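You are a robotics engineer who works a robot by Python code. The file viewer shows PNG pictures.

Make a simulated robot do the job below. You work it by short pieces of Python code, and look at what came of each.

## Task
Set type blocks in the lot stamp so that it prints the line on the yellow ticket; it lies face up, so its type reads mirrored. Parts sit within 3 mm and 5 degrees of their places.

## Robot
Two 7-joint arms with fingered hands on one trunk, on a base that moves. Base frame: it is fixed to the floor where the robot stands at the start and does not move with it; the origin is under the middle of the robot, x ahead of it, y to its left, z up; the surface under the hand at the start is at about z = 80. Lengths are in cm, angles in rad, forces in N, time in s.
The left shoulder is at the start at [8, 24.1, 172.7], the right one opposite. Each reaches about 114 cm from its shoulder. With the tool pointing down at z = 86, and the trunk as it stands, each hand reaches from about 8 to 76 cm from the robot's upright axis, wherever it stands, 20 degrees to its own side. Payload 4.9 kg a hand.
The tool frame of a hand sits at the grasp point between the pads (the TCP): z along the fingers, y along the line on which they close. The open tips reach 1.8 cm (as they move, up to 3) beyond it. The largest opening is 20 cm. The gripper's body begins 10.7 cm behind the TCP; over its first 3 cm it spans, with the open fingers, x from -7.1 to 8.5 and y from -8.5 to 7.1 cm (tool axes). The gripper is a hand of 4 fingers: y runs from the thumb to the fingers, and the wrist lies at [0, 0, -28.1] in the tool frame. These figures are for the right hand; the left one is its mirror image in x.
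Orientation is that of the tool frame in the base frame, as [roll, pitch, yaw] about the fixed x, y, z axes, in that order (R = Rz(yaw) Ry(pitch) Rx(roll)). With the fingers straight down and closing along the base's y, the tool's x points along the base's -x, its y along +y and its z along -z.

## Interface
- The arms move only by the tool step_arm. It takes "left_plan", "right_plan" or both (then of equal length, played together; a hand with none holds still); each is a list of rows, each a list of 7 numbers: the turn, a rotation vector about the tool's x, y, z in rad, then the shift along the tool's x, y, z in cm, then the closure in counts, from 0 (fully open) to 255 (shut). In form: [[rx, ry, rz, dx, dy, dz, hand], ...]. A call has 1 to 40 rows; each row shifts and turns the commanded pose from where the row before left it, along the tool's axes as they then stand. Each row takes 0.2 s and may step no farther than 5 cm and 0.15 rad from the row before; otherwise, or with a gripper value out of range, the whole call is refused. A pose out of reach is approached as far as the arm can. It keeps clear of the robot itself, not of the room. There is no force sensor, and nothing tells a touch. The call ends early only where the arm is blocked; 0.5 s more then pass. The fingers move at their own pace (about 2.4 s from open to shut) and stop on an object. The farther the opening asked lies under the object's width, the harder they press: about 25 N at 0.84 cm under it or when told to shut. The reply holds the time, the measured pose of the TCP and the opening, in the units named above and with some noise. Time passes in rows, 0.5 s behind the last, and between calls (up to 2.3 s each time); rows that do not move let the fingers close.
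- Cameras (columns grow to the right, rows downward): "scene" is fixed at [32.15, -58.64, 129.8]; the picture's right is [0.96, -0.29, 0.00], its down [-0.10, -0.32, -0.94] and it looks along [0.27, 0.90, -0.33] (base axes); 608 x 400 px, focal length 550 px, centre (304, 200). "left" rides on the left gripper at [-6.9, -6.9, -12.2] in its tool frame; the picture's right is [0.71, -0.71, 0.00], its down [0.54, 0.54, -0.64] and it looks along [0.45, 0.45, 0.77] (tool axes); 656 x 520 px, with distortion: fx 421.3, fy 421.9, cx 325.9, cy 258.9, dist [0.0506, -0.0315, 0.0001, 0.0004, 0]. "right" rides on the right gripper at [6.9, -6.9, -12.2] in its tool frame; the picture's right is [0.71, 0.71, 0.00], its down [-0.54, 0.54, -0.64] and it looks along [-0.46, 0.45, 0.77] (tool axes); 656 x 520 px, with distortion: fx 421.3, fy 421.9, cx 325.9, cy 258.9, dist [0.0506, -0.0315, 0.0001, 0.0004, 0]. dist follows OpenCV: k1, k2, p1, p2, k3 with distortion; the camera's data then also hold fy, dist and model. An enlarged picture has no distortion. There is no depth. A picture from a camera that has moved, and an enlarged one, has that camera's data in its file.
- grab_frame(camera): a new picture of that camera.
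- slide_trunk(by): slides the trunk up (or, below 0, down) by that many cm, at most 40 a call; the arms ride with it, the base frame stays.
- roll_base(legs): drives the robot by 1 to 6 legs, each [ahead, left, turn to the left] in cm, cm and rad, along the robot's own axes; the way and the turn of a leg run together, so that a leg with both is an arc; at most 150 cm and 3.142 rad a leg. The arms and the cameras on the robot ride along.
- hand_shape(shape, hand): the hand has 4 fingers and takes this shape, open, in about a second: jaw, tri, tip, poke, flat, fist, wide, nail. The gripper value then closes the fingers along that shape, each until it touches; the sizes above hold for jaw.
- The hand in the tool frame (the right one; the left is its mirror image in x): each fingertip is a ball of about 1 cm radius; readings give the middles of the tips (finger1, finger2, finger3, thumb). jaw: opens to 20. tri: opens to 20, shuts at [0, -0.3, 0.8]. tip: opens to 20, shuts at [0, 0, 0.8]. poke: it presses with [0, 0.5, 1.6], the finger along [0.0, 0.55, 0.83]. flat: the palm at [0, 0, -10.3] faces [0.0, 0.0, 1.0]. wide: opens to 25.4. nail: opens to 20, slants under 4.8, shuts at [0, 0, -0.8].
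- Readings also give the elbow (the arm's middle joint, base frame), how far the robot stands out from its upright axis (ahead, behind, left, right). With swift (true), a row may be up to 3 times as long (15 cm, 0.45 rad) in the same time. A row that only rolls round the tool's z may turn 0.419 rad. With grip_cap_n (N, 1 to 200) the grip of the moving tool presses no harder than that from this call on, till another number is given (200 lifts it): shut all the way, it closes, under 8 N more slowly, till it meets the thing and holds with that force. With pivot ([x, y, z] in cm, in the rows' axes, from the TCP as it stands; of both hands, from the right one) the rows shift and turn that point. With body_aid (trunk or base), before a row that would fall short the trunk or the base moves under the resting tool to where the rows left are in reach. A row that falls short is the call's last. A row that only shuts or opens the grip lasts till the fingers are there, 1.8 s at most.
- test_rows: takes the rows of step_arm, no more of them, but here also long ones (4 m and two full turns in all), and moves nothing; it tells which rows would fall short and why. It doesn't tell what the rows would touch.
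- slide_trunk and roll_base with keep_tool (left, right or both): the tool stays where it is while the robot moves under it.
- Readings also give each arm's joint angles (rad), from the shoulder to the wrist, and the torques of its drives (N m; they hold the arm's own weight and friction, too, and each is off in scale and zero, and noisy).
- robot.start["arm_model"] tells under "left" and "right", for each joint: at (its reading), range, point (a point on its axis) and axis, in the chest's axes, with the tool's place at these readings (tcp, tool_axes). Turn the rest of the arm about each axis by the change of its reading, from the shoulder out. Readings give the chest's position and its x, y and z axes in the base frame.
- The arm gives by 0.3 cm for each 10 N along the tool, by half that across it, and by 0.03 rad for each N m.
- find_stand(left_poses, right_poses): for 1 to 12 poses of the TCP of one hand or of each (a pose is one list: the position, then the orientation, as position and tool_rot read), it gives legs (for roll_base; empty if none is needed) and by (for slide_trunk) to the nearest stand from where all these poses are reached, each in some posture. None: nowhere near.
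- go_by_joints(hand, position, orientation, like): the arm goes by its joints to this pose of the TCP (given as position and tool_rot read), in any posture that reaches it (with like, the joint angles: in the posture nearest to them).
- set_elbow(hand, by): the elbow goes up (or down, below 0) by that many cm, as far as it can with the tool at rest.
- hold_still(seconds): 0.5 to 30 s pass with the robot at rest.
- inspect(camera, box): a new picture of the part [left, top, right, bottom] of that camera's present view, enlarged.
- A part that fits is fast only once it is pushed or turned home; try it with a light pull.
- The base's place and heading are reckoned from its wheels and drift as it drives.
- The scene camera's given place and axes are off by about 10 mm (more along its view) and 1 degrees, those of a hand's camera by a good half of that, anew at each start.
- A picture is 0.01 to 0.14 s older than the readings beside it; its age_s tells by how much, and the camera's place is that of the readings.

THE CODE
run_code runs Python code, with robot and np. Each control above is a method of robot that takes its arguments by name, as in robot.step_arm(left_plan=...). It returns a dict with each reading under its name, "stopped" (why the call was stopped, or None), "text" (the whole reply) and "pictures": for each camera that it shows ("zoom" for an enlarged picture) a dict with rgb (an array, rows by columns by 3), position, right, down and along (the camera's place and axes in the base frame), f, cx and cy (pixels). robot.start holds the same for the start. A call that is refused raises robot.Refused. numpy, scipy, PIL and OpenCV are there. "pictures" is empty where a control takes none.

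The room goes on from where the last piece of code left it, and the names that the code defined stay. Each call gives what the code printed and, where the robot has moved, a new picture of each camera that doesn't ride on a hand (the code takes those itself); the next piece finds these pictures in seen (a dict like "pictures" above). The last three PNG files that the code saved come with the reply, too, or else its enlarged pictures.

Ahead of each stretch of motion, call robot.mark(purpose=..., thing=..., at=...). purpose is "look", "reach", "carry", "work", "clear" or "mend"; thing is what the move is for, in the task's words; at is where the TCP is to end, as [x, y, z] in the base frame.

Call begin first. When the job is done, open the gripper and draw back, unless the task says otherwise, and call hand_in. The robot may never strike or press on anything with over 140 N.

Request:
begin()

```text
The code runs in /workdir/runs/start0.
t: 0.0
left_position: [64.56, 41.92, 118.28]
left_tool_rot: [3.141, -0.002, -3.141]
left_width: 19.97
left_shape: jaw
left_fingertips: [[-11.06, 0.08, 0.81], [0.01, 10.99, 0.81], [11.07, 0.01, 0.86], [-0.02, -10.98, 0.8]]
left_joint angles: [0.016, 0.384, 0.377, 1.663, -0.152, -2.014, 1.136]
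left_joint torques: [-0.74, 23.88, -2.75, 12.49, 0.08, 0.07, 0.14]
left_elbow: [28.26, 26.16, 132.68]
right_position: [65.72, -12.53, 109.42]
right_tool_rot: [-3.14, -0.002, -3.141]
right_width: 19.98
right_shape: jaw
right_fingertips: [[10.9, -0.07, 0.78], [-0.05, 10.91, 0.72], [-10.91, -0.03, 0.78], [-0.03, -11.05, 0.85]]
right_joint angles: [-0.094, 0.307, -0.134, 1.525, 0.042, -1.826, -1.339]
right_joint torques: [0.24, 23.67, 1.02, 14.91, 0.08, -0.26, -0.06]
right_elbow: [25.28, -22.0, 131.13]
trunk travel left (down, up): [-74.4, 9.6]
robot x, y, heading: [0.04, 0.36, 0.0]
stands out: [77.8, 30.0, 54.0, 32.5]
chest position: [0.67, 0.11, 172.67]
chest axes: [[1.0, 0.0, -0.0042], [0.0, 1.0, -0.0007], [0.0042, 0.0007, 1.0]]
at 0 s; pictures: scene
```

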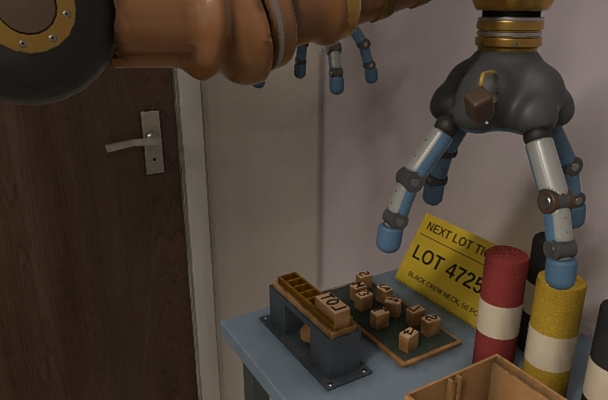

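```python
from PIL import Image
import json
def sv(p,name):
    Image.fromarray(p['rgb']).save(name)
print(robot.start.keys())
print(robot.start['arm_model'])
r=robot.grab_frame(camera='right'); sv(r['pictures']['right'],'r0.png'); R0=r['pictures']['right']
print({k:v for k,v in R0.items() if k!='rgb'})
l=robot.grab_frame(camera='left'); sv(l['pictures']['left'],'l0.png'); L0=l['pictures']['left']
print({k:v for k,v in L0.items() if k!='rgb'})
z=robot.inspect(camera='scene',box=[250,200,510,400]); sv(z['pictures']['zoom'],'z0.png'); Z0=z['pictures']['zoom']
print({k:v for k,v in Z0.items() if k!='rgb'}, Z0['rgb'].shape)
```

```text
dict_keys(['stopped', 'text', 't', 'left_position', 'left_tool_rot', 'left_width', 'left_shape', 'left_fingertips', 'left_joint angles', 'left_joint torques', 'left_elbow', 'right_position', 'right_tool_rot', 'right_width', 'right_shape', 'right_fingertips', 'right_joint angles', 'right_joint torques', 'right_elbow', 'trunk travel left (down, up)', 'robot x, y, heading', 'stands out', 'chest position', 'chest axes', 'pictures', 'arm_model'])
{'left': {'at': [0.01623, 0.38362, 0.37769, 1.6626, -0.15219, -2.01411, 1.13569], 'range': [[-1.8675, 1.8675], [-1.15192, 2.16421], [-2.56563, 2.56563], [0.03491, 2.56563], [-2.86234, 2.86234], [-2.00713, 2.00713], [-3.00197, 3.00197]], 'point': [[7.24, 23.96, 11.09], [7.28, 23.97, 0.06], [12.35, 24.06, -12.36], [27.73, 25.86, -39.88], [40.39, 31.05, -37.82], [63.3, 41.73, -25.6], [63.35, 41.73, -32.6]], 'axis': [[-0.0042, -0.0007, 1.0], [0.0163, -0.9999, -0.0007], [-0.3781, -0.0068, 0.9258], [0.3565, -0.9239, 0.1388], [-0.8161, -0.3803, -0.4351], [0.4214, -0.9069, 0.0023], [-0.0073, -0.0008, 1.0]], 'slides': [False, False, False, False, False, False, False], 'tcp': [63.5, 41.75, -53.67], 'tool_axes': [[-1.0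, 0.0001, -0.0073], [0.0001, 1.0, 0.0008], [0.0073, 0.0008, -1.0]]}, 'right': {'at': [-0.09407, 0.30683, -0.13422, 1.52472, 0.04119, -1.82596, -1.33797], 'range': [[-1.8675, 1.8675], [-1.15192, 2.16421], [-2.56563, 2.56563], [0.03491, 2.56563], [-2.86234, 2.86234], [-2.00713, 2.00713], [-3.00197, 3.00197]], 'point': [[7.24, -24.23, 11.06], [7.28, -24.22, 0.03], [11.37, -23.83, -12.74], [24.75, -22.0, -41.29], [38.24, -18.98, -41.86], [64.62, -12.73, -34.58], [64.67, -12.72, -41.58]], 'axis': [[0.0042, 0.0007, -1.0], [0.094, -0.9956, -0.0003], [0.3047, 0.0291, -0.952], [0.2199, -0.9747, 0.0406], [0.9397, 0.2228, 0.2593], [0.2305, -0.9731, 0.0009], [0.0072, 0.0008, -1.0]], 'slides': [False, False, False, False, False, False, False], 'tcp': [64.83, -12.7, -62.65], 'tool_axes': [[-1.0, 0.0003, -0.0072], [0.0003, 1.0, 0.0008], [0.0072, 0.0008, -1.0]]}}
{'position': array([ 58.98, -19.54, 121.67]), 'right': array([-0.7072,  0.707 ,  0.0018]), 'down': array([0.543 , 0.5416, 0.6417]), 'along': array([ 0.4526,  0.4548, -0.767 ]), 'f': 421.3, 'cx': 325.9, 'cy': 258.9, 'fy': 421.9, 'dist': array([ 0.0506, -0.0315,  0.0001,  0.0004,  0.    ]), 'model': 'radial', 'age_s': 0.042}
{'position': array([ 71.36,  35.14, 130.69]), 'right': array([-0.7084, -0.7059,  0.0015]), 'down': array([-0.5396,  0.5428,  0.6436]), 'along': array([-0.4552,  0.4551, -0.7653]), 'f': 421.3, 'cx': 325.9, 'cy': 258.9, 'fy': 421.9, 'dist': array([ 0.0506, -0.0315,  0.0001,  0.0004,  0.    ]), 'model': 'radial', 'age_s': 0.037}
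{'position': array([ 32.15, -58.64, 129.8 ]), 'right': array([ 0.9569, -0.2904,  0.    ]), 'down': array([-0.0965, -0.3181, -0.9431]), 'along': array([ 0.2739,  0.9025, -0.3324]), 'f': 1099.0, 'cx': 152.0, 'cy': 0.0, 'age_s': 0.056} (400, 608, 3)
at 0 s; pictures: r0.png, l0.png, z0.png
```

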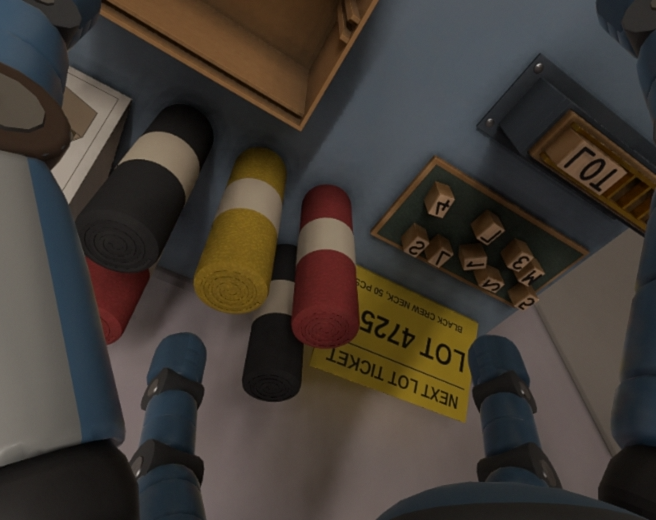

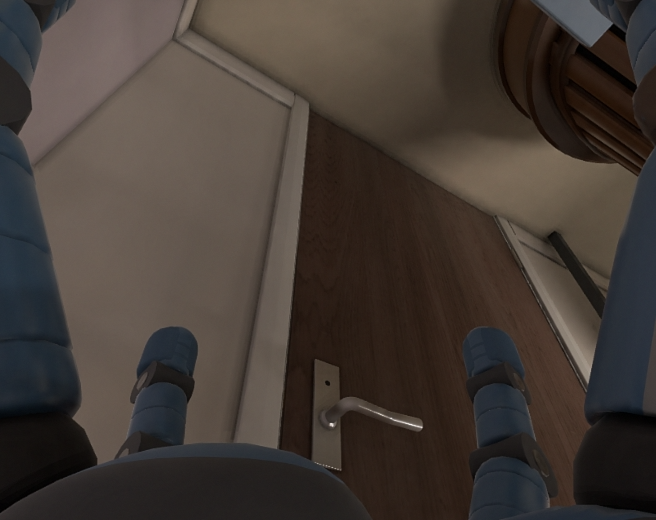

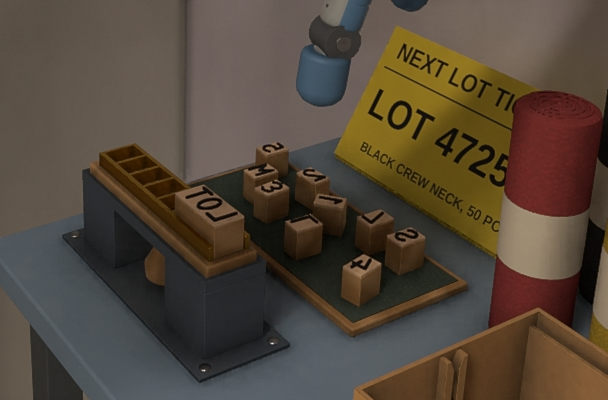

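```python
z=robot.inspect(camera='right',box=[390,170,560,320]); ZR1=z['pictures']['zoom']; sv(ZR1,'z1.png')
z=robot.inspect(camera='right',box=[470,40,656,240]); ZR2=z['pictures']['zoom']; sv(ZR2,'z2.png')
z=robot.inspect(camera='right',box=[300,250,490,430]); ZR3=z['pictures']['zoom']; sv(ZR3,'z3.png')
for Z in (ZR1,ZR2,ZR3): print({k:v for k,v in Z.items() if k!='rgb'}, Z['rgb'].shape)
```

```text
{'position': array([ 58.98, -19.54, 121.67]), 'right': array([-0.7072,  0.707 ,  0.0018]), 'down': array([0.543 , 0.5416, 0.6417]), 'along': array([ 0.4526,  0.4548, -0.767 ]), 'f': 1469.2, 'cx': -186.4, 'cy': 308.4, 'age_s': 0.042} (521, 656, 3)
{'position': array([ 58.98, -19.54, 121.67]), 'right': array([-0.7072,  0.707 ,  0.0018]), 'down': array([0.543 , 0.5416, 0.6417]), 'along': array([ 0.4526,  0.4548, -0.767 ]), 'f': 1114.7, 'cx': -204.6, 'cy': 570.0, 'age_s': 0.042} (521, 656, 3)
{'position': array([ 58.98, -19.54, 121.67]), 'right': array([-0.7072,  0.707 ,  0.0018]), 'down': array([0.543 , 0.5416, 0.6417]), 'along': array([ 0.4526,  0.4548, -0.767 ]), 'f': 1230.2, 'cx': 127.8, 'cy': 25.7, 'age_s': 0.042} (521, 656, 3)
at 0 s; pictures: z1.png, z2.png, z3.png
```

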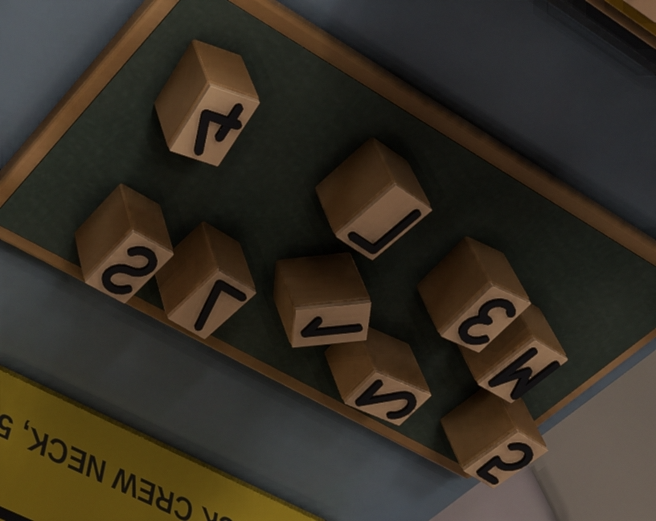

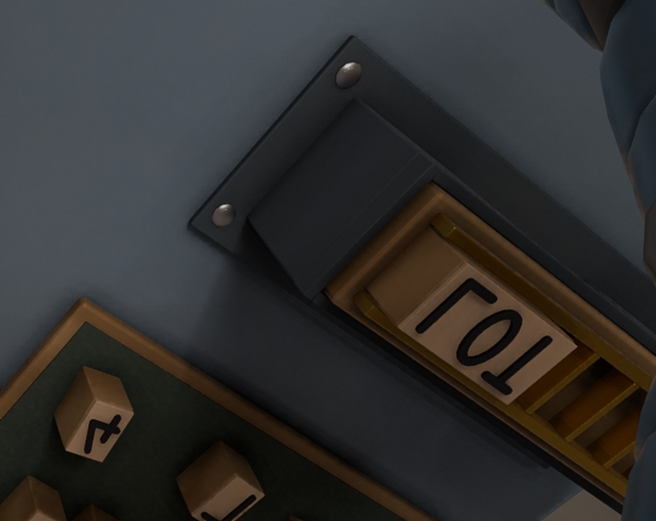

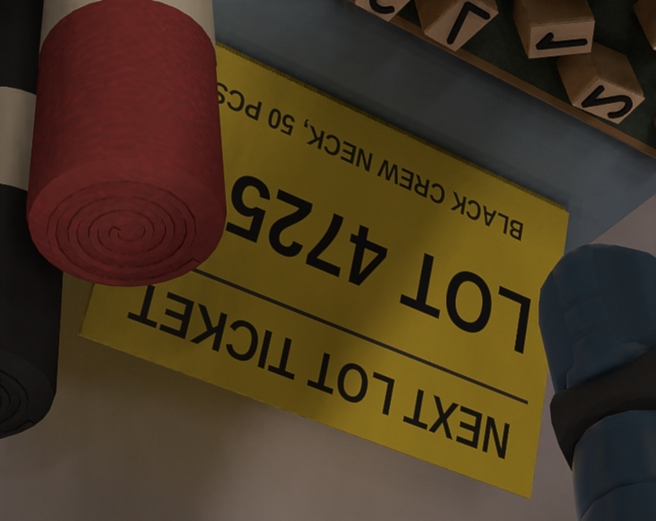

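```python
z=robot.inspect(camera='scene',box=[340,265,450,360]); ZS1=z['pictures']['zoom']; sv(ZS1,'z1.png')
z=robot.inspect(camera='scene',box=[260,260,380,340]); ZS2=z['pictures']['zoom']; sv(ZS2,'z2.png')
z=robot.inspect(camera='scene',box=[250,280,400,400]); ZS3=z['pictures']['zoom']; sv(ZS3,'z3.png')
for Z in (ZS1,ZS2,ZS3): print({k:v for k,v in Z.items() if k!='rgb'}, Z['rgb'].shape)
```

```text
{'position': array([ 32.15, -58.64, 129.8 ]), 'right': array([ 0.9569, -0.2904,  0.    ]), 'down': array([-0.0965, -0.3181, -0.9431]), 'along': array([ 0.2739,  0.9025, -0.3324]), 'f': 2313.7, 'cx': -79.2, 'cy': -273.7, 'age_s': 0.056} (400, 608, 3)
{'position': array([ 32.15, -58.64, 129.8 ]), 'right': array([ 0.9569, -0.2904,  0.    ]), 'down': array([-0.0965, -0.3181, -0.9431]), 'along': array([ 0.2739,  0.9025, -0.3324]), 'f': 2747.5, 'cx': 224.0, 'cy': -300.0, 'age_s': 0.056} (400, 608, 3)
{'position': array([ 32.15, -58.64, 129.8 ]), 'right': array([ 0.9569, -0.2904,  0.    ]), 'down': array([-0.0965, -0.3181, -0.9431]), 'along': array([ 0.2739,  0.9025, -0.3324]), 'f': 1831.7, 'cx': 234.0, 'cy': -266.7, 'age_s': 0.056} (400, 608, 3)
at 0 s; pictures: z1.png, z2.png, z3.png
```

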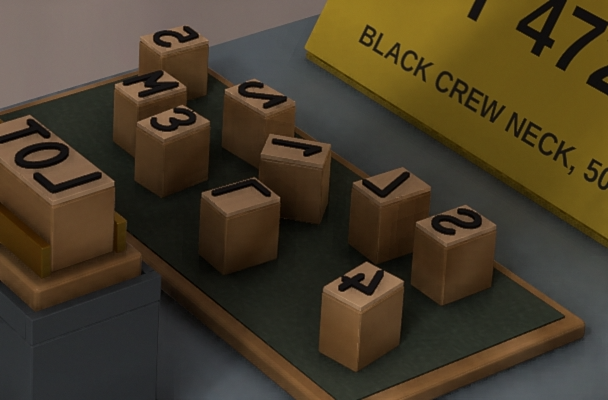

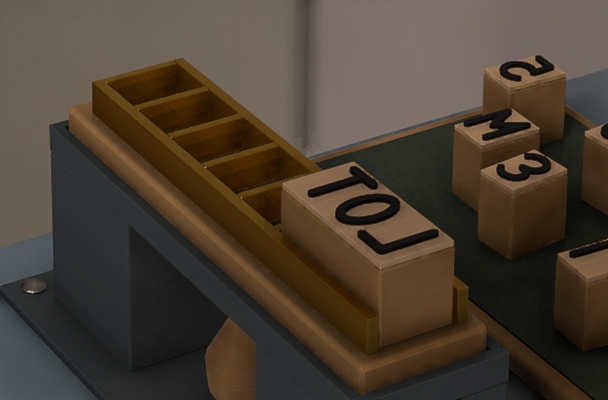

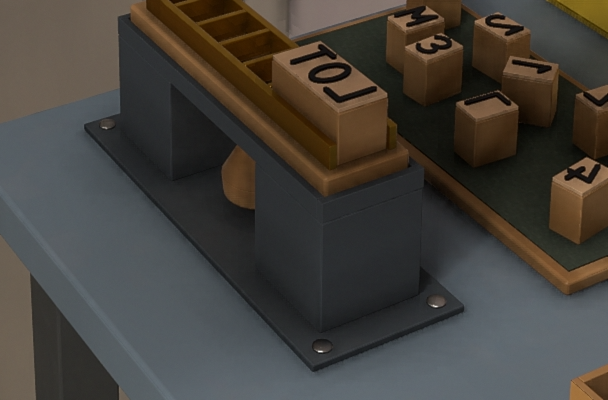

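```python
import cv2
from scipy.spatial.transform import Rotation as Rot
def ray(P,u,v):
    if 'dist' in P and P.get('dist') is not None:
        K=np.array([[P['f'],0,P['cx']],[0,P.get('fy',P['f']),P['cy']],[0,0,1]])
        x,y=cv2.undistortPoints(np.array([[[u,v]]],float),K,np.array(P['dist'])).ravel()
    else:
        x=(u-P['cx'])/P['f']; y=(v-P['cy'])/P.get('fy',P['f'])
    d=x*np.array(P['right'])+y*np.array(P['down'])+np.array(P['along'])
    return np.array(P['position'],float), d/np.linalg.norm(d)
def proj(P,X):
    X=np.atleast_2d(X)-np.array(P['position'])
    M=np.linalg.inv(np.array([P['right'],P['down'],P['along']]).T)
    c=X@M.T
    x=c[:,0]/c[:,2]; y=c[:,1]/c[:,2]
    if 'dist' in P and P.get('dist') is not None:
        k1,k2,p1,p2,k3=P['dist']; r2=x*x+y*y
        s=1+k1*r2+k2*r2*r2+k3*r2**3
        x,y=x*s+2*p1*x*y+p2*(r2+2*x*x), y*s+p1*(r2+2*y*y)+2*p2*x*y
    return np.stack([P['cx']+P['f']*x,P['cy']+P.get('fy',P['f'])*y],1)
def onz(P,u,v,z):
    o,d=ray(P,u,v); return o+d*(z-o[2])/d[2]
def tri(obs):
    A=np.zeros((3,3));b=np.zeros(3);rs=[]
    for P,u,v in obs:
        o,d=ray(P,u,v); M=np.eye(3)-np.outer(d,d); A+=M;b+=M@o; rs.append((o,d))
    X=np.linalg.solve(A,b)
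    return X,[np.linalg.norm(np.cross(X-o,d)) for o,d in rs]
def plane_img(P,O,eu,ev,w,h,ppc):
    uu,vv=np.meshgrid(np.arange(int(w*ppc))/ppc,np.arange(int(h*ppc))/ppc)
    X=np.array(O)+uu.reshape(-1,1)*np.array(eu)+vv.reshape(-1,1)*np.array(ev)
    m=proj(P,X).astype(np.float32).reshape(uu.shape+(2,))
    return cv2.remap(np.ascontiguousarray(P['rgb']),m[...,0],m[...,1],cv2.INTER_CUBIC)
np.set_printoptions(precision=2,suppress=True)
pts={'rivet near-left':[(ZS3,322,346),(ZR2,348,75)],
'rivet near-right':[(ZS3,436,301),(ZR2,223,215)],
'LOT corner near-left':[(ZS2,380,268),(ZR2,467,261)],
'LOT corner near-right':[(ZS2,454,243),(ZR2,398,325)],
'LOT corner far-left':[(ZS2,281,183),(ZR2,577,346)],
'LOT corner far-right':[(ZS2,354,162),(ZR2,507,404)],
'tray corner':[(Z0,354,329),(ZR2,82,297)],
'tray corner2':[(Z0,466,283),(R0,371,233)],
'ticket BL':[(Z0,334,154),(ZR3,568,211)],
'ticket TL':[(Z0,396,26),(ZR3,531,497)],
'4 cross':[(ZS1,350,283),(ZR1,234,122)],
}
for k,o in pts.items(): print(k,*tri(o))
```

```text
rivet near-left [53.96  2.35 79.89] [np.float64(0.6806925959847587), np.float64(0.6806925959847688)]
rivet near-right [59.81  3.85 79.75] [np.float64(0.6430483097837256), np.float64(0.6430483097837014)]
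LOT corner near-left [55.27  4.41 89.87] [np.float64(0.6790231381406938), np.float64(0.6790231381406914)]
LOT corner near-right [57.7   4.98 89.89] [np.float64(0.6565534956174274), np.float64(0.6565534956174277)]
LOT corner far-left [54.05  9.4  90.1 ] [np.float64(0.6710241767359637), np.float64(0.6710241767359626)]
LOT corner far-right [56.49  9.95 90.11] [np.float64(0.678244168899201), np.float64(0.6782441688992155)]
tray corner [65.61  2.54 80.36] [np.float64(0.6327658384549474), np.float64(0.6327658384549537)]
tray corner2 [77.36  6.12 79.55] [np.float64(0.534109759307358), np.float64(0.5341097593073412)]
ticket BL [76.77 28.81 80.09] [np.float64(0.6118533183570367), np.float64(0.6118533183570574)]
ticket TL [83.43 30.32 92.2 ] [np.float64(0.5598044046532884), np.float64(0.5598044046532796)]
4 cross [67.77  6.91 82.78] [np.float64(0.6765176924011541), np.float64(0.6765176924011668)]
at 0 s; pictures: none, as the robot has not moved
```

```python
def gam(im,g=0.6): return (255*(im/255.)**g).astype(np.uint8)
# top views: image up = +x (ahead), image right = -y
def top(P,z,x0,x1,y0,y1,ppc):
    return plane_img(P,[x1,y1,z],[0,-1,0],[-1,0,0],y1-y0,x1-x0,ppc)
Image.fromarray(gam(top(ZR1,82.7,60,80,2,32,35))).save('a.png')
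Image.fromarray(gam(top(ZS1,82.7,58,80,2,32,35))).save('b.png')
BL=np.array([76.77,28.81,80.09]); TL=np.array([83.43,30.32,92.2])
ev=(BL-TL)/np.linalg.norm(BL-TL); eu=np.array([0.235,-0.972,0]); 
a=plane_img(R0,TL-2*eu-2*ev,eu,ev,28,18,30)
S0=robot.start['pictures']['scene']
b=plane_img(S0,TL-2*eu-2*ev,eu,ev,28,18,30)
Image.fromarray(gam(np.vstack([a,b]))).save('c.png')
```

```text
at 0 s; pictures: a.png, b.png, c.png
```

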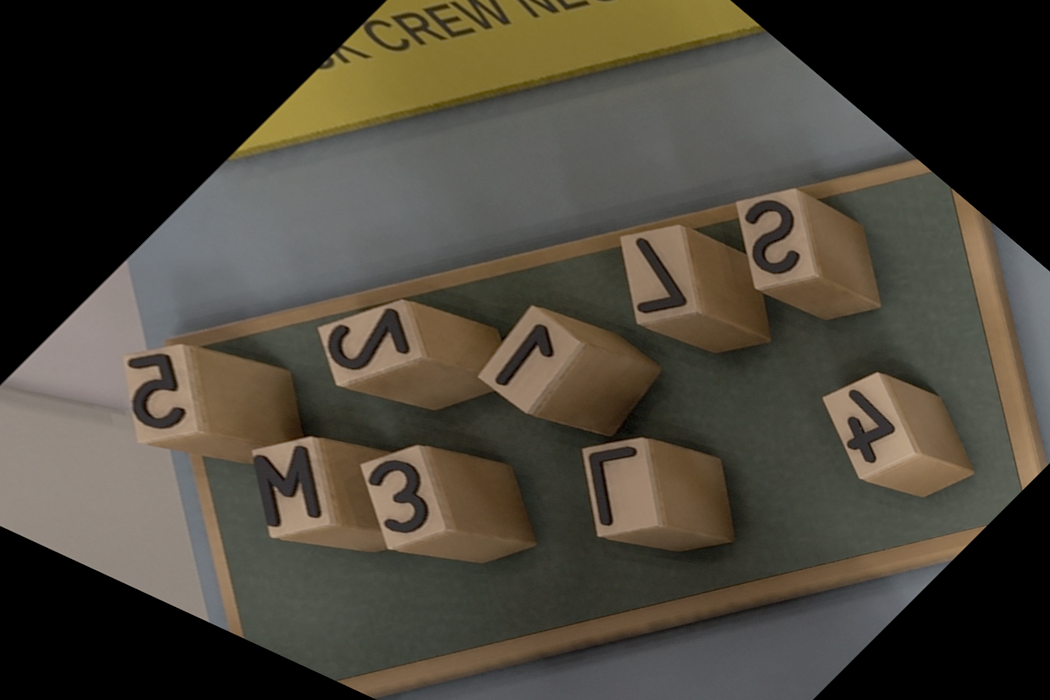

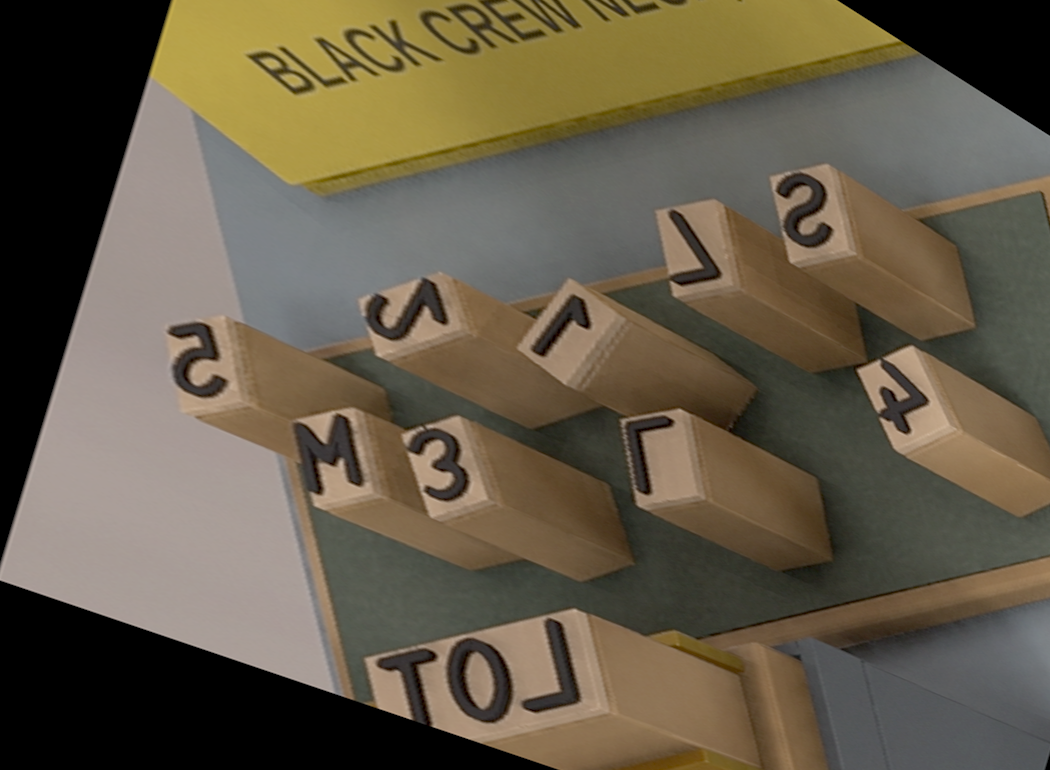

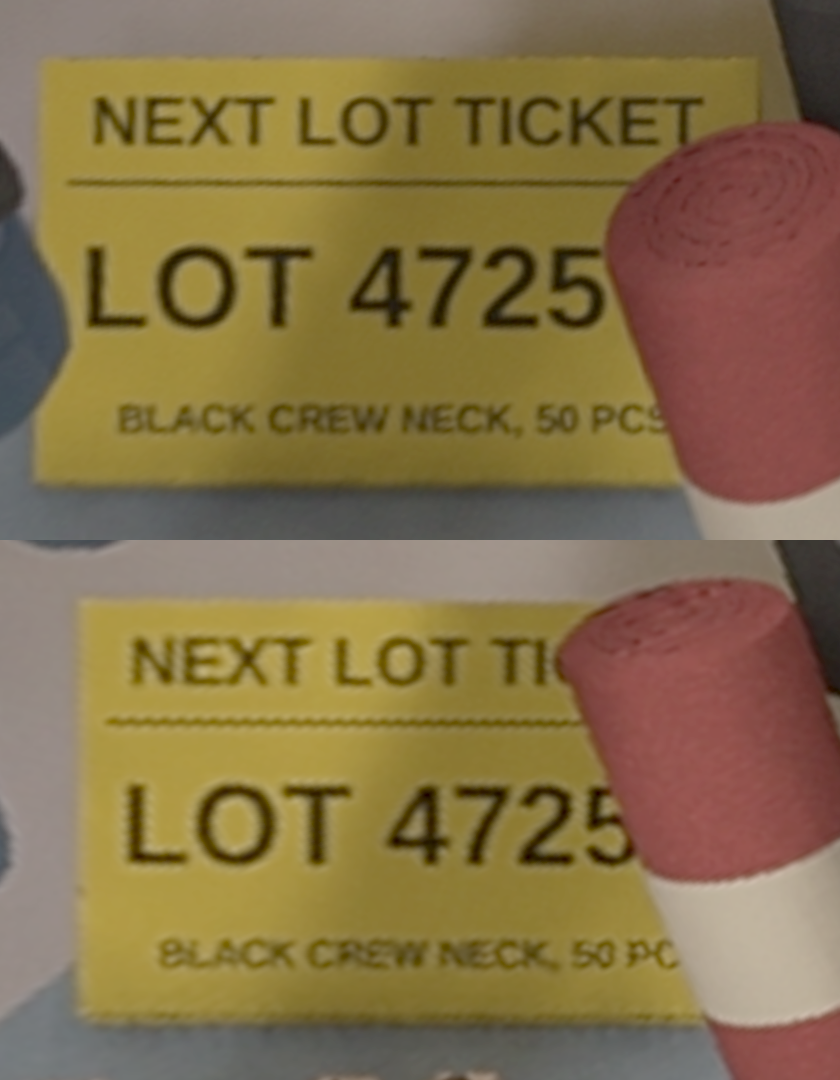

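```python
pts={'red top':[(Z0,555,106),(ZR3,125,230)],
'yellow top':[(S0,561,280),(R0,232,286)],
'black back top':[(S0,546,238),(R0,271,383)],
'box corner':[(Z0,539,310),(R0,301,130)],
'4 TL':[(ZS1,320,290),(ZR1,259,103)],
'4 b':[(ZS1,361,309),(ZR1,210,89)],
}
for k,o in pts.items(): print(k,*tri(o))
z=robot.inspect(camera='right',box=[520,100,656,240]); ZR4=z['pictures']['zoom']; Image.fromarray(gam(ZR4['rgb'])).save('a.png')
z=robot.inspect(camera='scene',box=[265,262,365,330]); ZS4=z['pictures']['zoom']; Image.fromarray(gam(ZS4['rgb'])).resize((1216,800),Image.LANCZOS).save('b.png')
Image.fromarray(gam(np.vstack([top(ZS2,88.3,48,60,0,26,40),top(ZR2,88.3,48,60,0,26,40)]))).save('c.png')
```

```text
red top [79.56  0.67 97.  ] [np.float64(0.23694501738082502), np.float64(0.23694501738084178)]
yellow top [81.29 -8.27 96.9 ] [np.float64(0.274039769020445), np.float64(0.2740397690204335)]
black back top [87.66  1.86 97.89] [np.float64(0.13774159186774224), np.float64(0.13774159186773857)]
box corner [ 70.07 -11.73  90.45] [np.float64(0.4794553509941901), np.float64(0.47945535099417336)]
4 TL [66.82  7.17 82.47] [np.float64(0.5799651237131951), np.float64(0.5799651237131711)]
4 b [67.64  5.66 82.46] [np.float64(0.6259149950751893), np.float64(0.6259149950752022)]
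at 0 s; pictures: a.png, b.png, c.png
```

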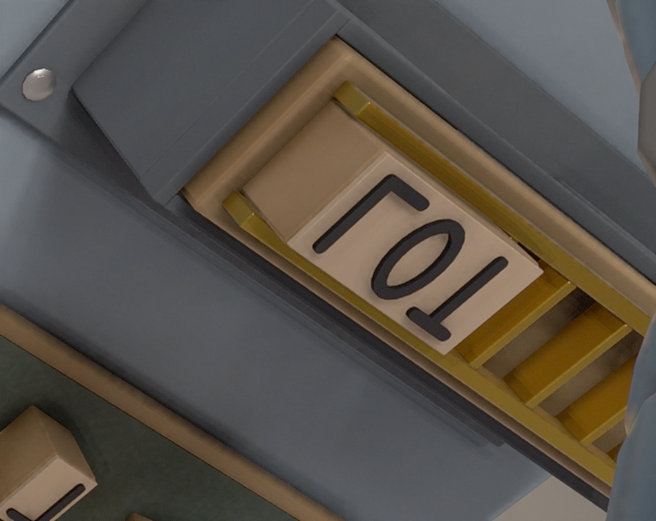

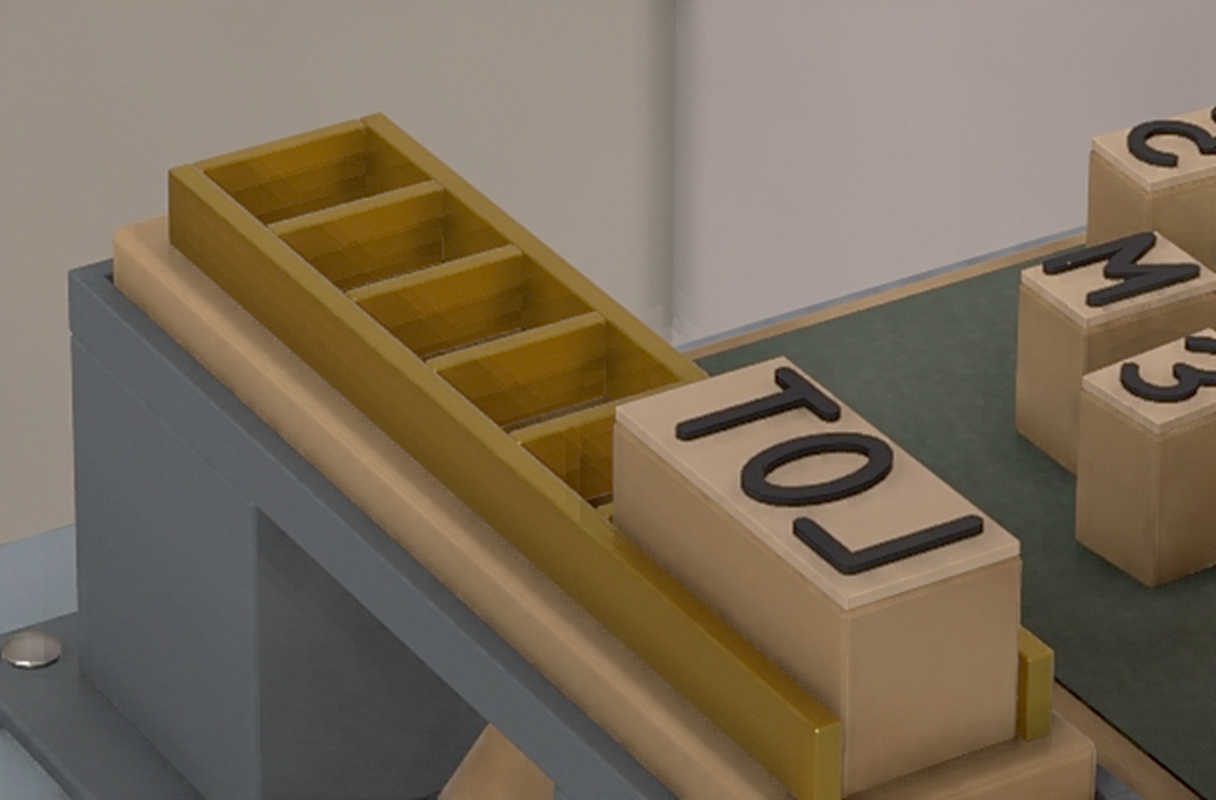

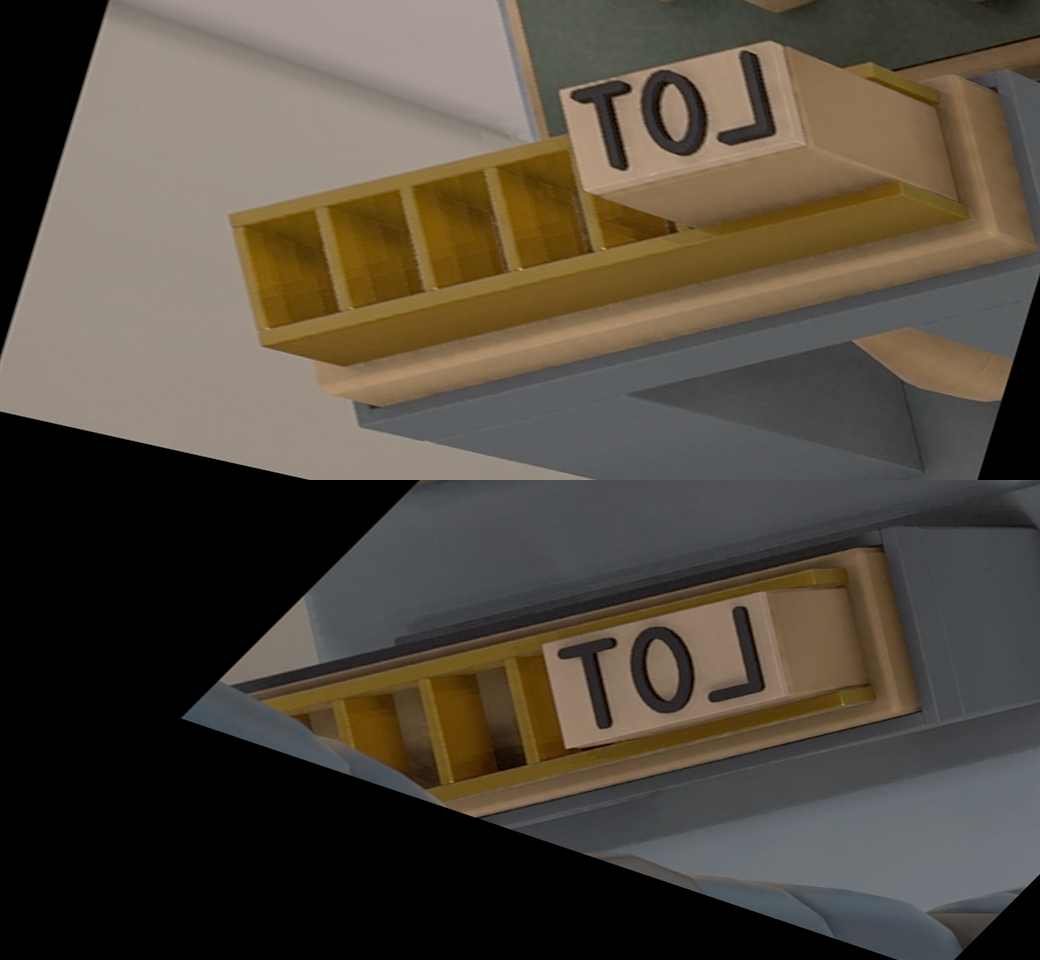

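```python
for n,(u,v) in {'corner':(192,28),'skirt a':(200,0),'skirt b':(296,95),'door':(495,215)}.items(): print(n,onz(L0,u,v,0))
print('table corner',onz(L0,591,47,80),onz(L0,531,0,80),onz(L0,612,22,80), onz(S0,221,322,80), onz(S0,279,400,80))
z=robot.inspect(camera='left',box=[100,0,330,180]); Image.fromarray(gam(z['pictures']['zoom']['rgb'])).save('a.png')
z=robot.inspect(camera='scene',box=[360,0,608,300]); Image.fromarray(gam(z['pictures']['zoom']['rgb'])).save('b.png')
def rpy(psi): return [np.pi,0,np.radians(psi)+np.pi/2]
print(Rot.from_euler('xyz',rpy(90)).as_matrix())
poses=[[68,7,83]+rpy(20),[73.5,11.7,83]+rpy(10),[73.5,11.7,83]+rpy(190),[71,21,83]+rpy(108),[69.5,27,83]+rpy(8),[54.5,11,90]+rpy(14),[52.5,20,90]+rpy(14),[54.5,13,97]+rpy(194)]
print(robot.find_stand(left_poses=poses))
rr=[robot.grab_frame(camera='left') for i in range(8)]
print(rr[0].keys())
print(rr[0]['text'])
print(np.array([r['pictures']['left']['position'] for r in rr]))
```

```text
corner [78.16 80.17  0.  ]
skirt a [80.32 73.06  0.  ]
skirt b [45.96 73.23  0.  ]
door [-35.8  53.7   0. ]
table corner [42.   23.53 80.  ] [50.75 25.95 80.  ] [42.83 20.95 80.  ] [42.07 21.86 80.  ] [46.54  0.32 80.  ]
[[-1.  0.  0.]
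 [ 0.  1.  0.]
 [ 0.  0. -1.]]
{'stopped': None, 'text': 'legs: [[7.5, 0.0, 0.0]]\nby: -30.0', 'legs': [[7.5, 0.0, 0.0]], 'by': -30.0, 'pictures': {}}
dict_keys(['stopped', 'text', 'taken', 'pictures'])
taken
[[ 71.36  35.14 130.69]
 [ 71.36  35.14 130.69]
 [ 71.36  35.14 130.69]
 [ 71.36  35.14 130.69]
 [ 71.36  35.14 130.69]
 [ 71.36  35.14 130.69]
 [ 71.36  35.14 130.69]
 [ 71.36  35.14 130.69]]
at 0 s; pictures: scene, a.png, b.png
```

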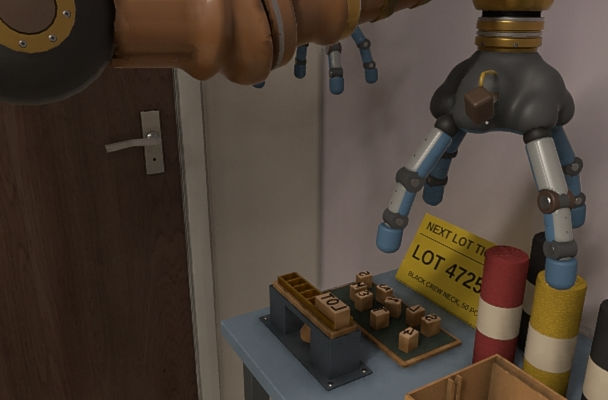

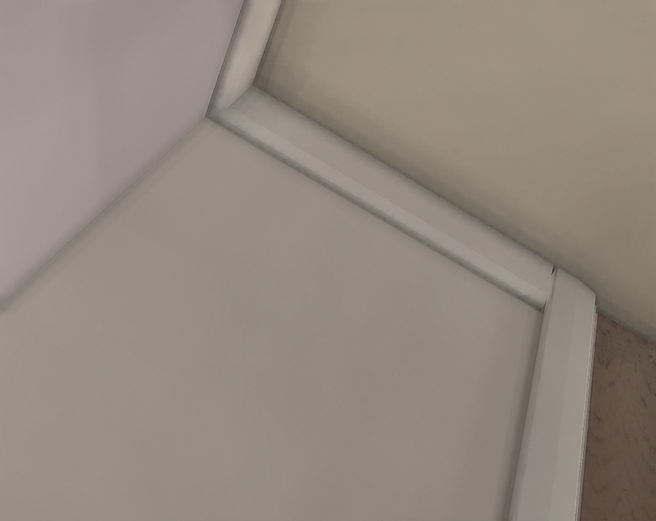

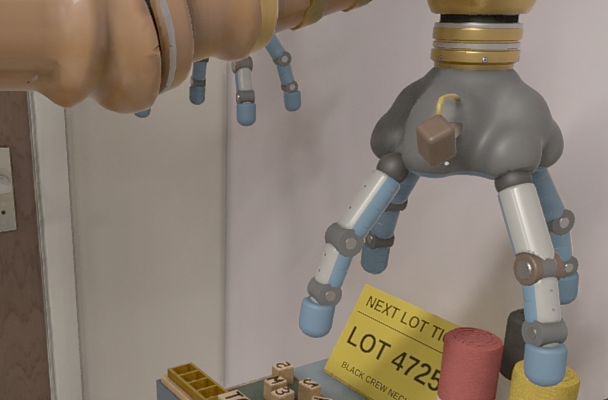

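```python
from scipy.optimize import least_squares
AM=robot.start['arm_model']
def fk(side,q,pts=False):
    m=AM[side]; R=np.eye(3); t=np.zeros(3); P=[]
    for i in range(7):
        a=np.array(m['axis'][i]); a=a/np.linalg.norm(a); p=np.array(m['point'][i])
        P.append(R@p+t)
        Ri=Rot.from_rotvec(a*(q[i]-m['at'][i])).as_matrix()
        t=R@(p-Ri@p)+t; R=R@Ri
    out=(R@np.array(m['tcp'])+t, R@np.array(m['tool_axes']).T)
    return out+(P,) if pts else out
def Rpsi(psi): return Rot.from_euler('xyz',rpy(psi)).as_matrix()
def ik(side,p,R,chest,q0=None):
    m=AM[side]; lo,hi=np.array(m['range']).T
    q0=np.clip(np.array(m['at'] if q0 is None else q0),lo+1e-3,hi-1e-3)
    def f(q):
        a,B=fk(side,q); return np.r_[a+chest-p, 30*Rot.from_matrix(B@R.T).as_rotvec(),0.05*(q-q0)]
    s=least_squares(f,q0,bounds=(lo,hi)); return s.x,np.linalg.norm(s.fun[:6])
for dz in (-10,-15,-20,-25,-30):
    print('dz',dz)
    ch=np.array([0.67,0.11,172.67+dz])
    for P in [(68,7,83,20),(73.5,11.7,83,10),(73.5,11.7,83,-170),(74.5,8.5,83,14),(71,21,83,108),(69.5,27,83,8),(54.5,11,90,14),(54.5,11,98,14),(68,7,100,14)]:
        q0=np.array(AM['left']['at']); q0[6]=np.radians(P[3]+10)
        q,e=ik('left',np.array(P[:3]),Rpsi(P[3]),ch,q0); print(P,q,round(e,2))
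```

```text
dz -10
(68, 7, 83, 20) [-0.38  0.45  0.19  0.9  -0.08 -1.35  0.58] 0.0
(73.5, 11.7, 83, 10) [-0.27  0.61  0.23  0.63 -0.14 -1.23  0.3 ] 0.0
(73.5, 11.7, 83, -170) [-0.27  0.61  0.23  0.63 -0.14 -1.23 -2.84] 0.0
(74.5, 8.5, 83, 14) [-0.3   0.71  0.24  0.45 -0.17 -1.15  0.42] 0.0
(71, 21, 83, 108) [-0.17  0.47  0.23  0.86 -0.11 -1.33  1.87] 0.0
(69.5, 27, 83, 8) [-0.09  0.42  0.24  0.94 -0.1  -1.36  0.03] 0.0
(54.5, 11, 90, 14) [-0.33  0.06  0.06  1.6  -0.   -1.66  0.52] 0.0
(54.5, 11, 98, 14) [-0.34  0.07  0.07  1.78 -0.   -1.86  0.52] 0.0
(68, 7, 100, 14) [-0.38  0.4   0.15  1.39 -0.06 -1.79  0.48] 0.0
dz -15
(68, 7, 83, 20) [-0.38  0.41  0.17  1.09 -0.07 -1.49  0.58] 0.0
(73.5, 11.7, 83, 10) [-0.29  0.54  0.21  0.88 -0.11 -1.41  0.3 ] 0.0
(73.5, 11.7, 83, -170) [-0.29  0.54  0.21  0.88 -0.11 -1.41 -2.84] 0.0
(74.5, 8.5, 83, 14) [-0.33  0.6   0.21  0.78 -0.12 -1.37  0.42] 0.0
(71, 21, 83, 108) [-0.18  0.43  0.22  1.05 -0.09 -1.48  1.87] 0.0
(69.5, 27, 83, 8) [-0.11  0.39  0.24  1.12 -0.09 -1.5   0.03] 0.0
(54.5, 11, 90, 14) [-0.33  0.06  0.06  1.72 -0.   -1.78  0.52] 0.0
(54.5, 11, 98, 14) [-0.34  0.1   0.07  1.87 -0.01 -1.97  0.51] 0.0
(68, 7, 100, 14) [-0.38  0.42  0.15  1.48 -0.06 -1.9   0.47] 0.0
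dz -20
(68, 7, 83, 20) [-0.38  0.39  0.16  1.23 -0.06 -1.62  0.58] 0.0
(73.5, 11.7, 83, 10) [-0.3   0.51  0.2   1.05 -0.09 -1.55  0.3 ] 0.0
(73.5, 11.7, 83, -170) [-0.3   0.51  0.2   1.05 -0.09 -1.55 -2.84] 0.0
(74.5, 8.5, 83, 14) [-0.33  0.56  0.2   0.96 -0.1  -1.52  0.42] 0.0
(71, 21, 83, 108) [-0.19  0.41  0.21  1.2  -0.08 -1.61  1.87] 0.0
(69.5, 27, 83, 8) [-0.11  0.38  0.23  1.26 -0.08 -1.63  0.03] 0.0
(54.5, 11, 90, 14) [-0.34  0.08  0.07  1.82 -0.   -1.9   0.51] 0.0
(54.5, 11, 98, 14) [ 0.82  0.4  -1.35  1.95  0.44 -2.01  0.95] 0.0
(68, 7, 100, 14) [-0.19  0.45 -0.12  1.56  0.06 -2.01  0.57] 0.0
dz -25
(68, 7, 83, 20) [-0.38  0.39  0.15  1.35 -0.06 -1.74  0.58] 0.0
(73.5, 11.7, 83, 10) [-0.3   0.51  0.19  1.18 -0.09 -1.68  0.3 ] 0.0
(73.5, 11.7, 83, -170) [-0.3   0.51  0.19  1.18 -0.09 -1.68 -2.84] 0.0
(74.5, 8.5, 83, 14) [-0.34  0.55  0.19  1.11 -0.1  -1.65  0.42] 0.0
(71, 21, 83, 108) [-0.19  0.41  0.2   1.32 -0.08 -1.73  1.87] 0.0
(69.5, 27, 83, 8) [-0.11  0.38  0.22  1.38 -0.08 -1.75  0.03] 0.0
(54.5, 11, 90, 14) [ 0.61  0.19 -0.99  1.9   0.18 -2.01  0.7 ] 0.0
(54.5, 11, 98, 14) [ 0.82  0.61 -1.44  2.02  0.68 -2.01  1.17] 0.0
(68, 7, 100, 14) [ 0.32  0.65 -0.88  1.62  0.54 -2.01  0.94] 0.0
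dz -30
(68, 7, 83, 20) [-0.38  0.41  0.15  1.45 -0.06 -1.86  0.58] 0.0
(73.5, 11.7, 83, 10) [-0.3   0.51  0.18  1.29 -0.09 -1.8   0.3 ] 0.0
(73.5, 11.7, 83, -170) [-0.3   0.51  0.18  1.28 -0.09 -1.8  -2.84] 0.0
(74.5, 8.5, 83, 14) [-0.34  0.56  0.18  1.22 -0.09 -1.77  0.41] 0.0
(71, 21, 83, 108) [-0.19  0.43  0.2   1.42 -0.08 -1.85  1.87] 0.0
(69.5, 27, 83, 8) [-0.11  0.39  0.22  1.47 -0.09 -1.86  0.02] 0.0
(54.5, 11, 90, 14) [ 0.83  0.5  -1.4   1.98  0.55 -2.01  1.05] 0.0
(54.5, 11, 98, 14) [ 0.78  0.77 -1.44  2.07  0.87 -2.01  1.32] 0.0
(68, 7, 100, 14) [ 0.41  0.8  -1.05  1.66  0.76 -2.01  1.1 ] 0.0
at 0 s; pictures: none, as the robot has not moved
```

```python
robot.mark(purpose='reach',thing='type block 4',at=[68,7,83])
r=robot.hand_shape(shape='tip',hand='left'); print(r['text'])
LAST=r
l=robot.grab_frame(camera='left'); L1=l['pictures']['left']; Image.fromarray(gam(L1['rgb'])).save('a.png')
z=robot.inspect(camera='scene',box=[210,0,420,130]); Image.fromarray(gam(z['pictures']['zoom']['rgb'])).save('b.png')
```

```text
t: 0.9
left_position: [64.56, 41.95, 118.28]
left_tool_rot: [-3.141, -0.002, -3.141]
left_width: 19.97
left_shape: tip
left_fingertips: [[-14.33, 0.03, -1.23], [0.01, 10.99, 0.81], [14.34, -0.02, -1.22], [-0.02, -10.98, 0.8]]
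left_joint angles: [0.017, 0.384, 0.379, 1.662, -0.152, -2.014, 1.134]
left_joint torques: [-0.47, 23.34, -2.88, 12.8, 0.13, 0.05, 0.18]
left_elbow: [28.26, 26.16, 132.68]
right_position: [65.72, -12.51, 109.45]
right_tool_rot: [-3.139, -0.002, -3.141]
right_width: 19.98
right_shape: jaw
right_fingertips: [[10.9, -0.07, 0.78], [-0.05, 10.91, 0.72], [-10.91, -0.03, 0.78], [-0.03, -11.05, 0.85]]
right_joint angles: [-0.094, 0.307, -0.134, 1.524, 0.04, -1.827, -1.337]
right_joint torques: [0.84, 22.73, 1.62, 13.38, 0.1, -0.19, -0.12]
right_elbow: [25.28, -22.0, 131.13]
trunk travel left (down, up): [-74.4, 9.6]
robot x, y, heading: [0.04, 0.36, 0.0]
stands out: [80.3, 30.0, 54.0, 32.5]
chest position: [0.66, 0.11, 172.67]
chest axes: [[1.0, 0.0, -0.0041], [0.0, 1.0, -0.0007], [0.0041, 0.0007, 1.0]]
at 1 s; pictures: scene, a.png, b.png
```

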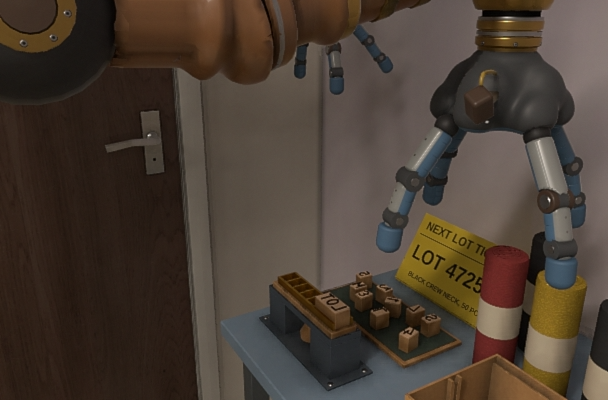

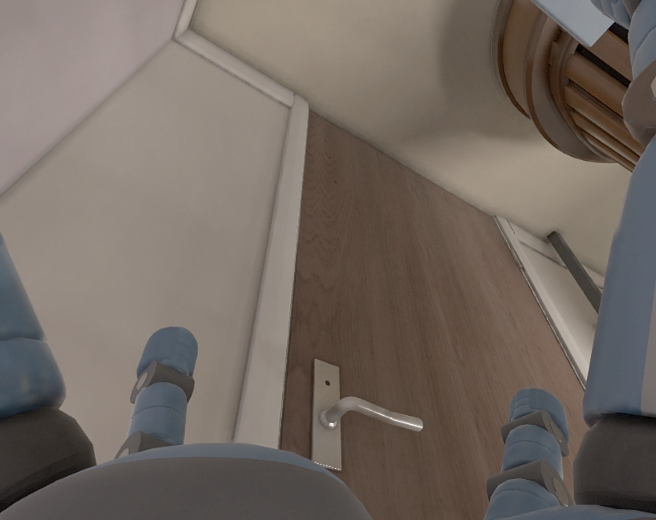

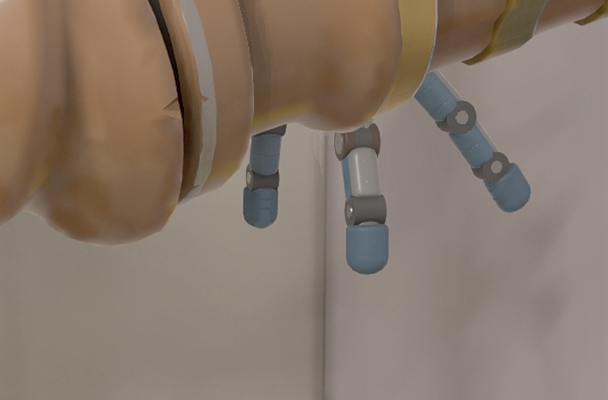

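```python
z=robot.inspect(camera='scene',box=[350,160,460,260]); ZF=z['pictures']['zoom']
def toolR(r,s): return Rot.from_euler('xyz',r[s+'_tool_rot']).as_matrix()
def draw_ball(im,P,X,rad,col=(255,0,0)):
    d=X-np.array(P['position']); d/=np.linalg.norm(d); a=np.cross(d,[0,0,1.]); a/=np.linalg.norm(a); b=np.cross(d,a)
    t=np.linspace(0,2*np.pi,60)[:,None]
    p=proj(P,X+rad*(np.cos(t)*a+np.sin(t)*b))
    cv2.polylines(im,[(p*16).astype(np.int32)],True,col,1,cv2.LINE_AA,4)
im=gam(ZF['rgb']).copy()
for t in LAST['right_fingertips']:
    draw_ball(im,ZF,np.array(LAST['right_position'])+toolR(LAST,'right')@np.array(t),1.0)
Image.fromarray(im).save('a.png')
z=robot.inspect(camera='left',box=[100,300,240,440]); ZF2=z['pictures']['zoom']
im=gam(ZF2['rgb']).copy()
for t in LAST['left_fingertips'][1:3]:
    draw_ball(im,ZF2,np.array(LAST['left_position'])+toolR(LAST,'left')@np.array(t),1.0)
Image.fromarray(im).save('b.png')
z=robot.inspect(camera='right',box=[440,225,550,320]); ZR5=z['pictures']['zoom']
Image.fromarray(gam(top(ZR5,82.7,64,75,14,30,70))).save('c.png')
```

```text
at 1 s; pictures: a.png, b.png, c.png
```

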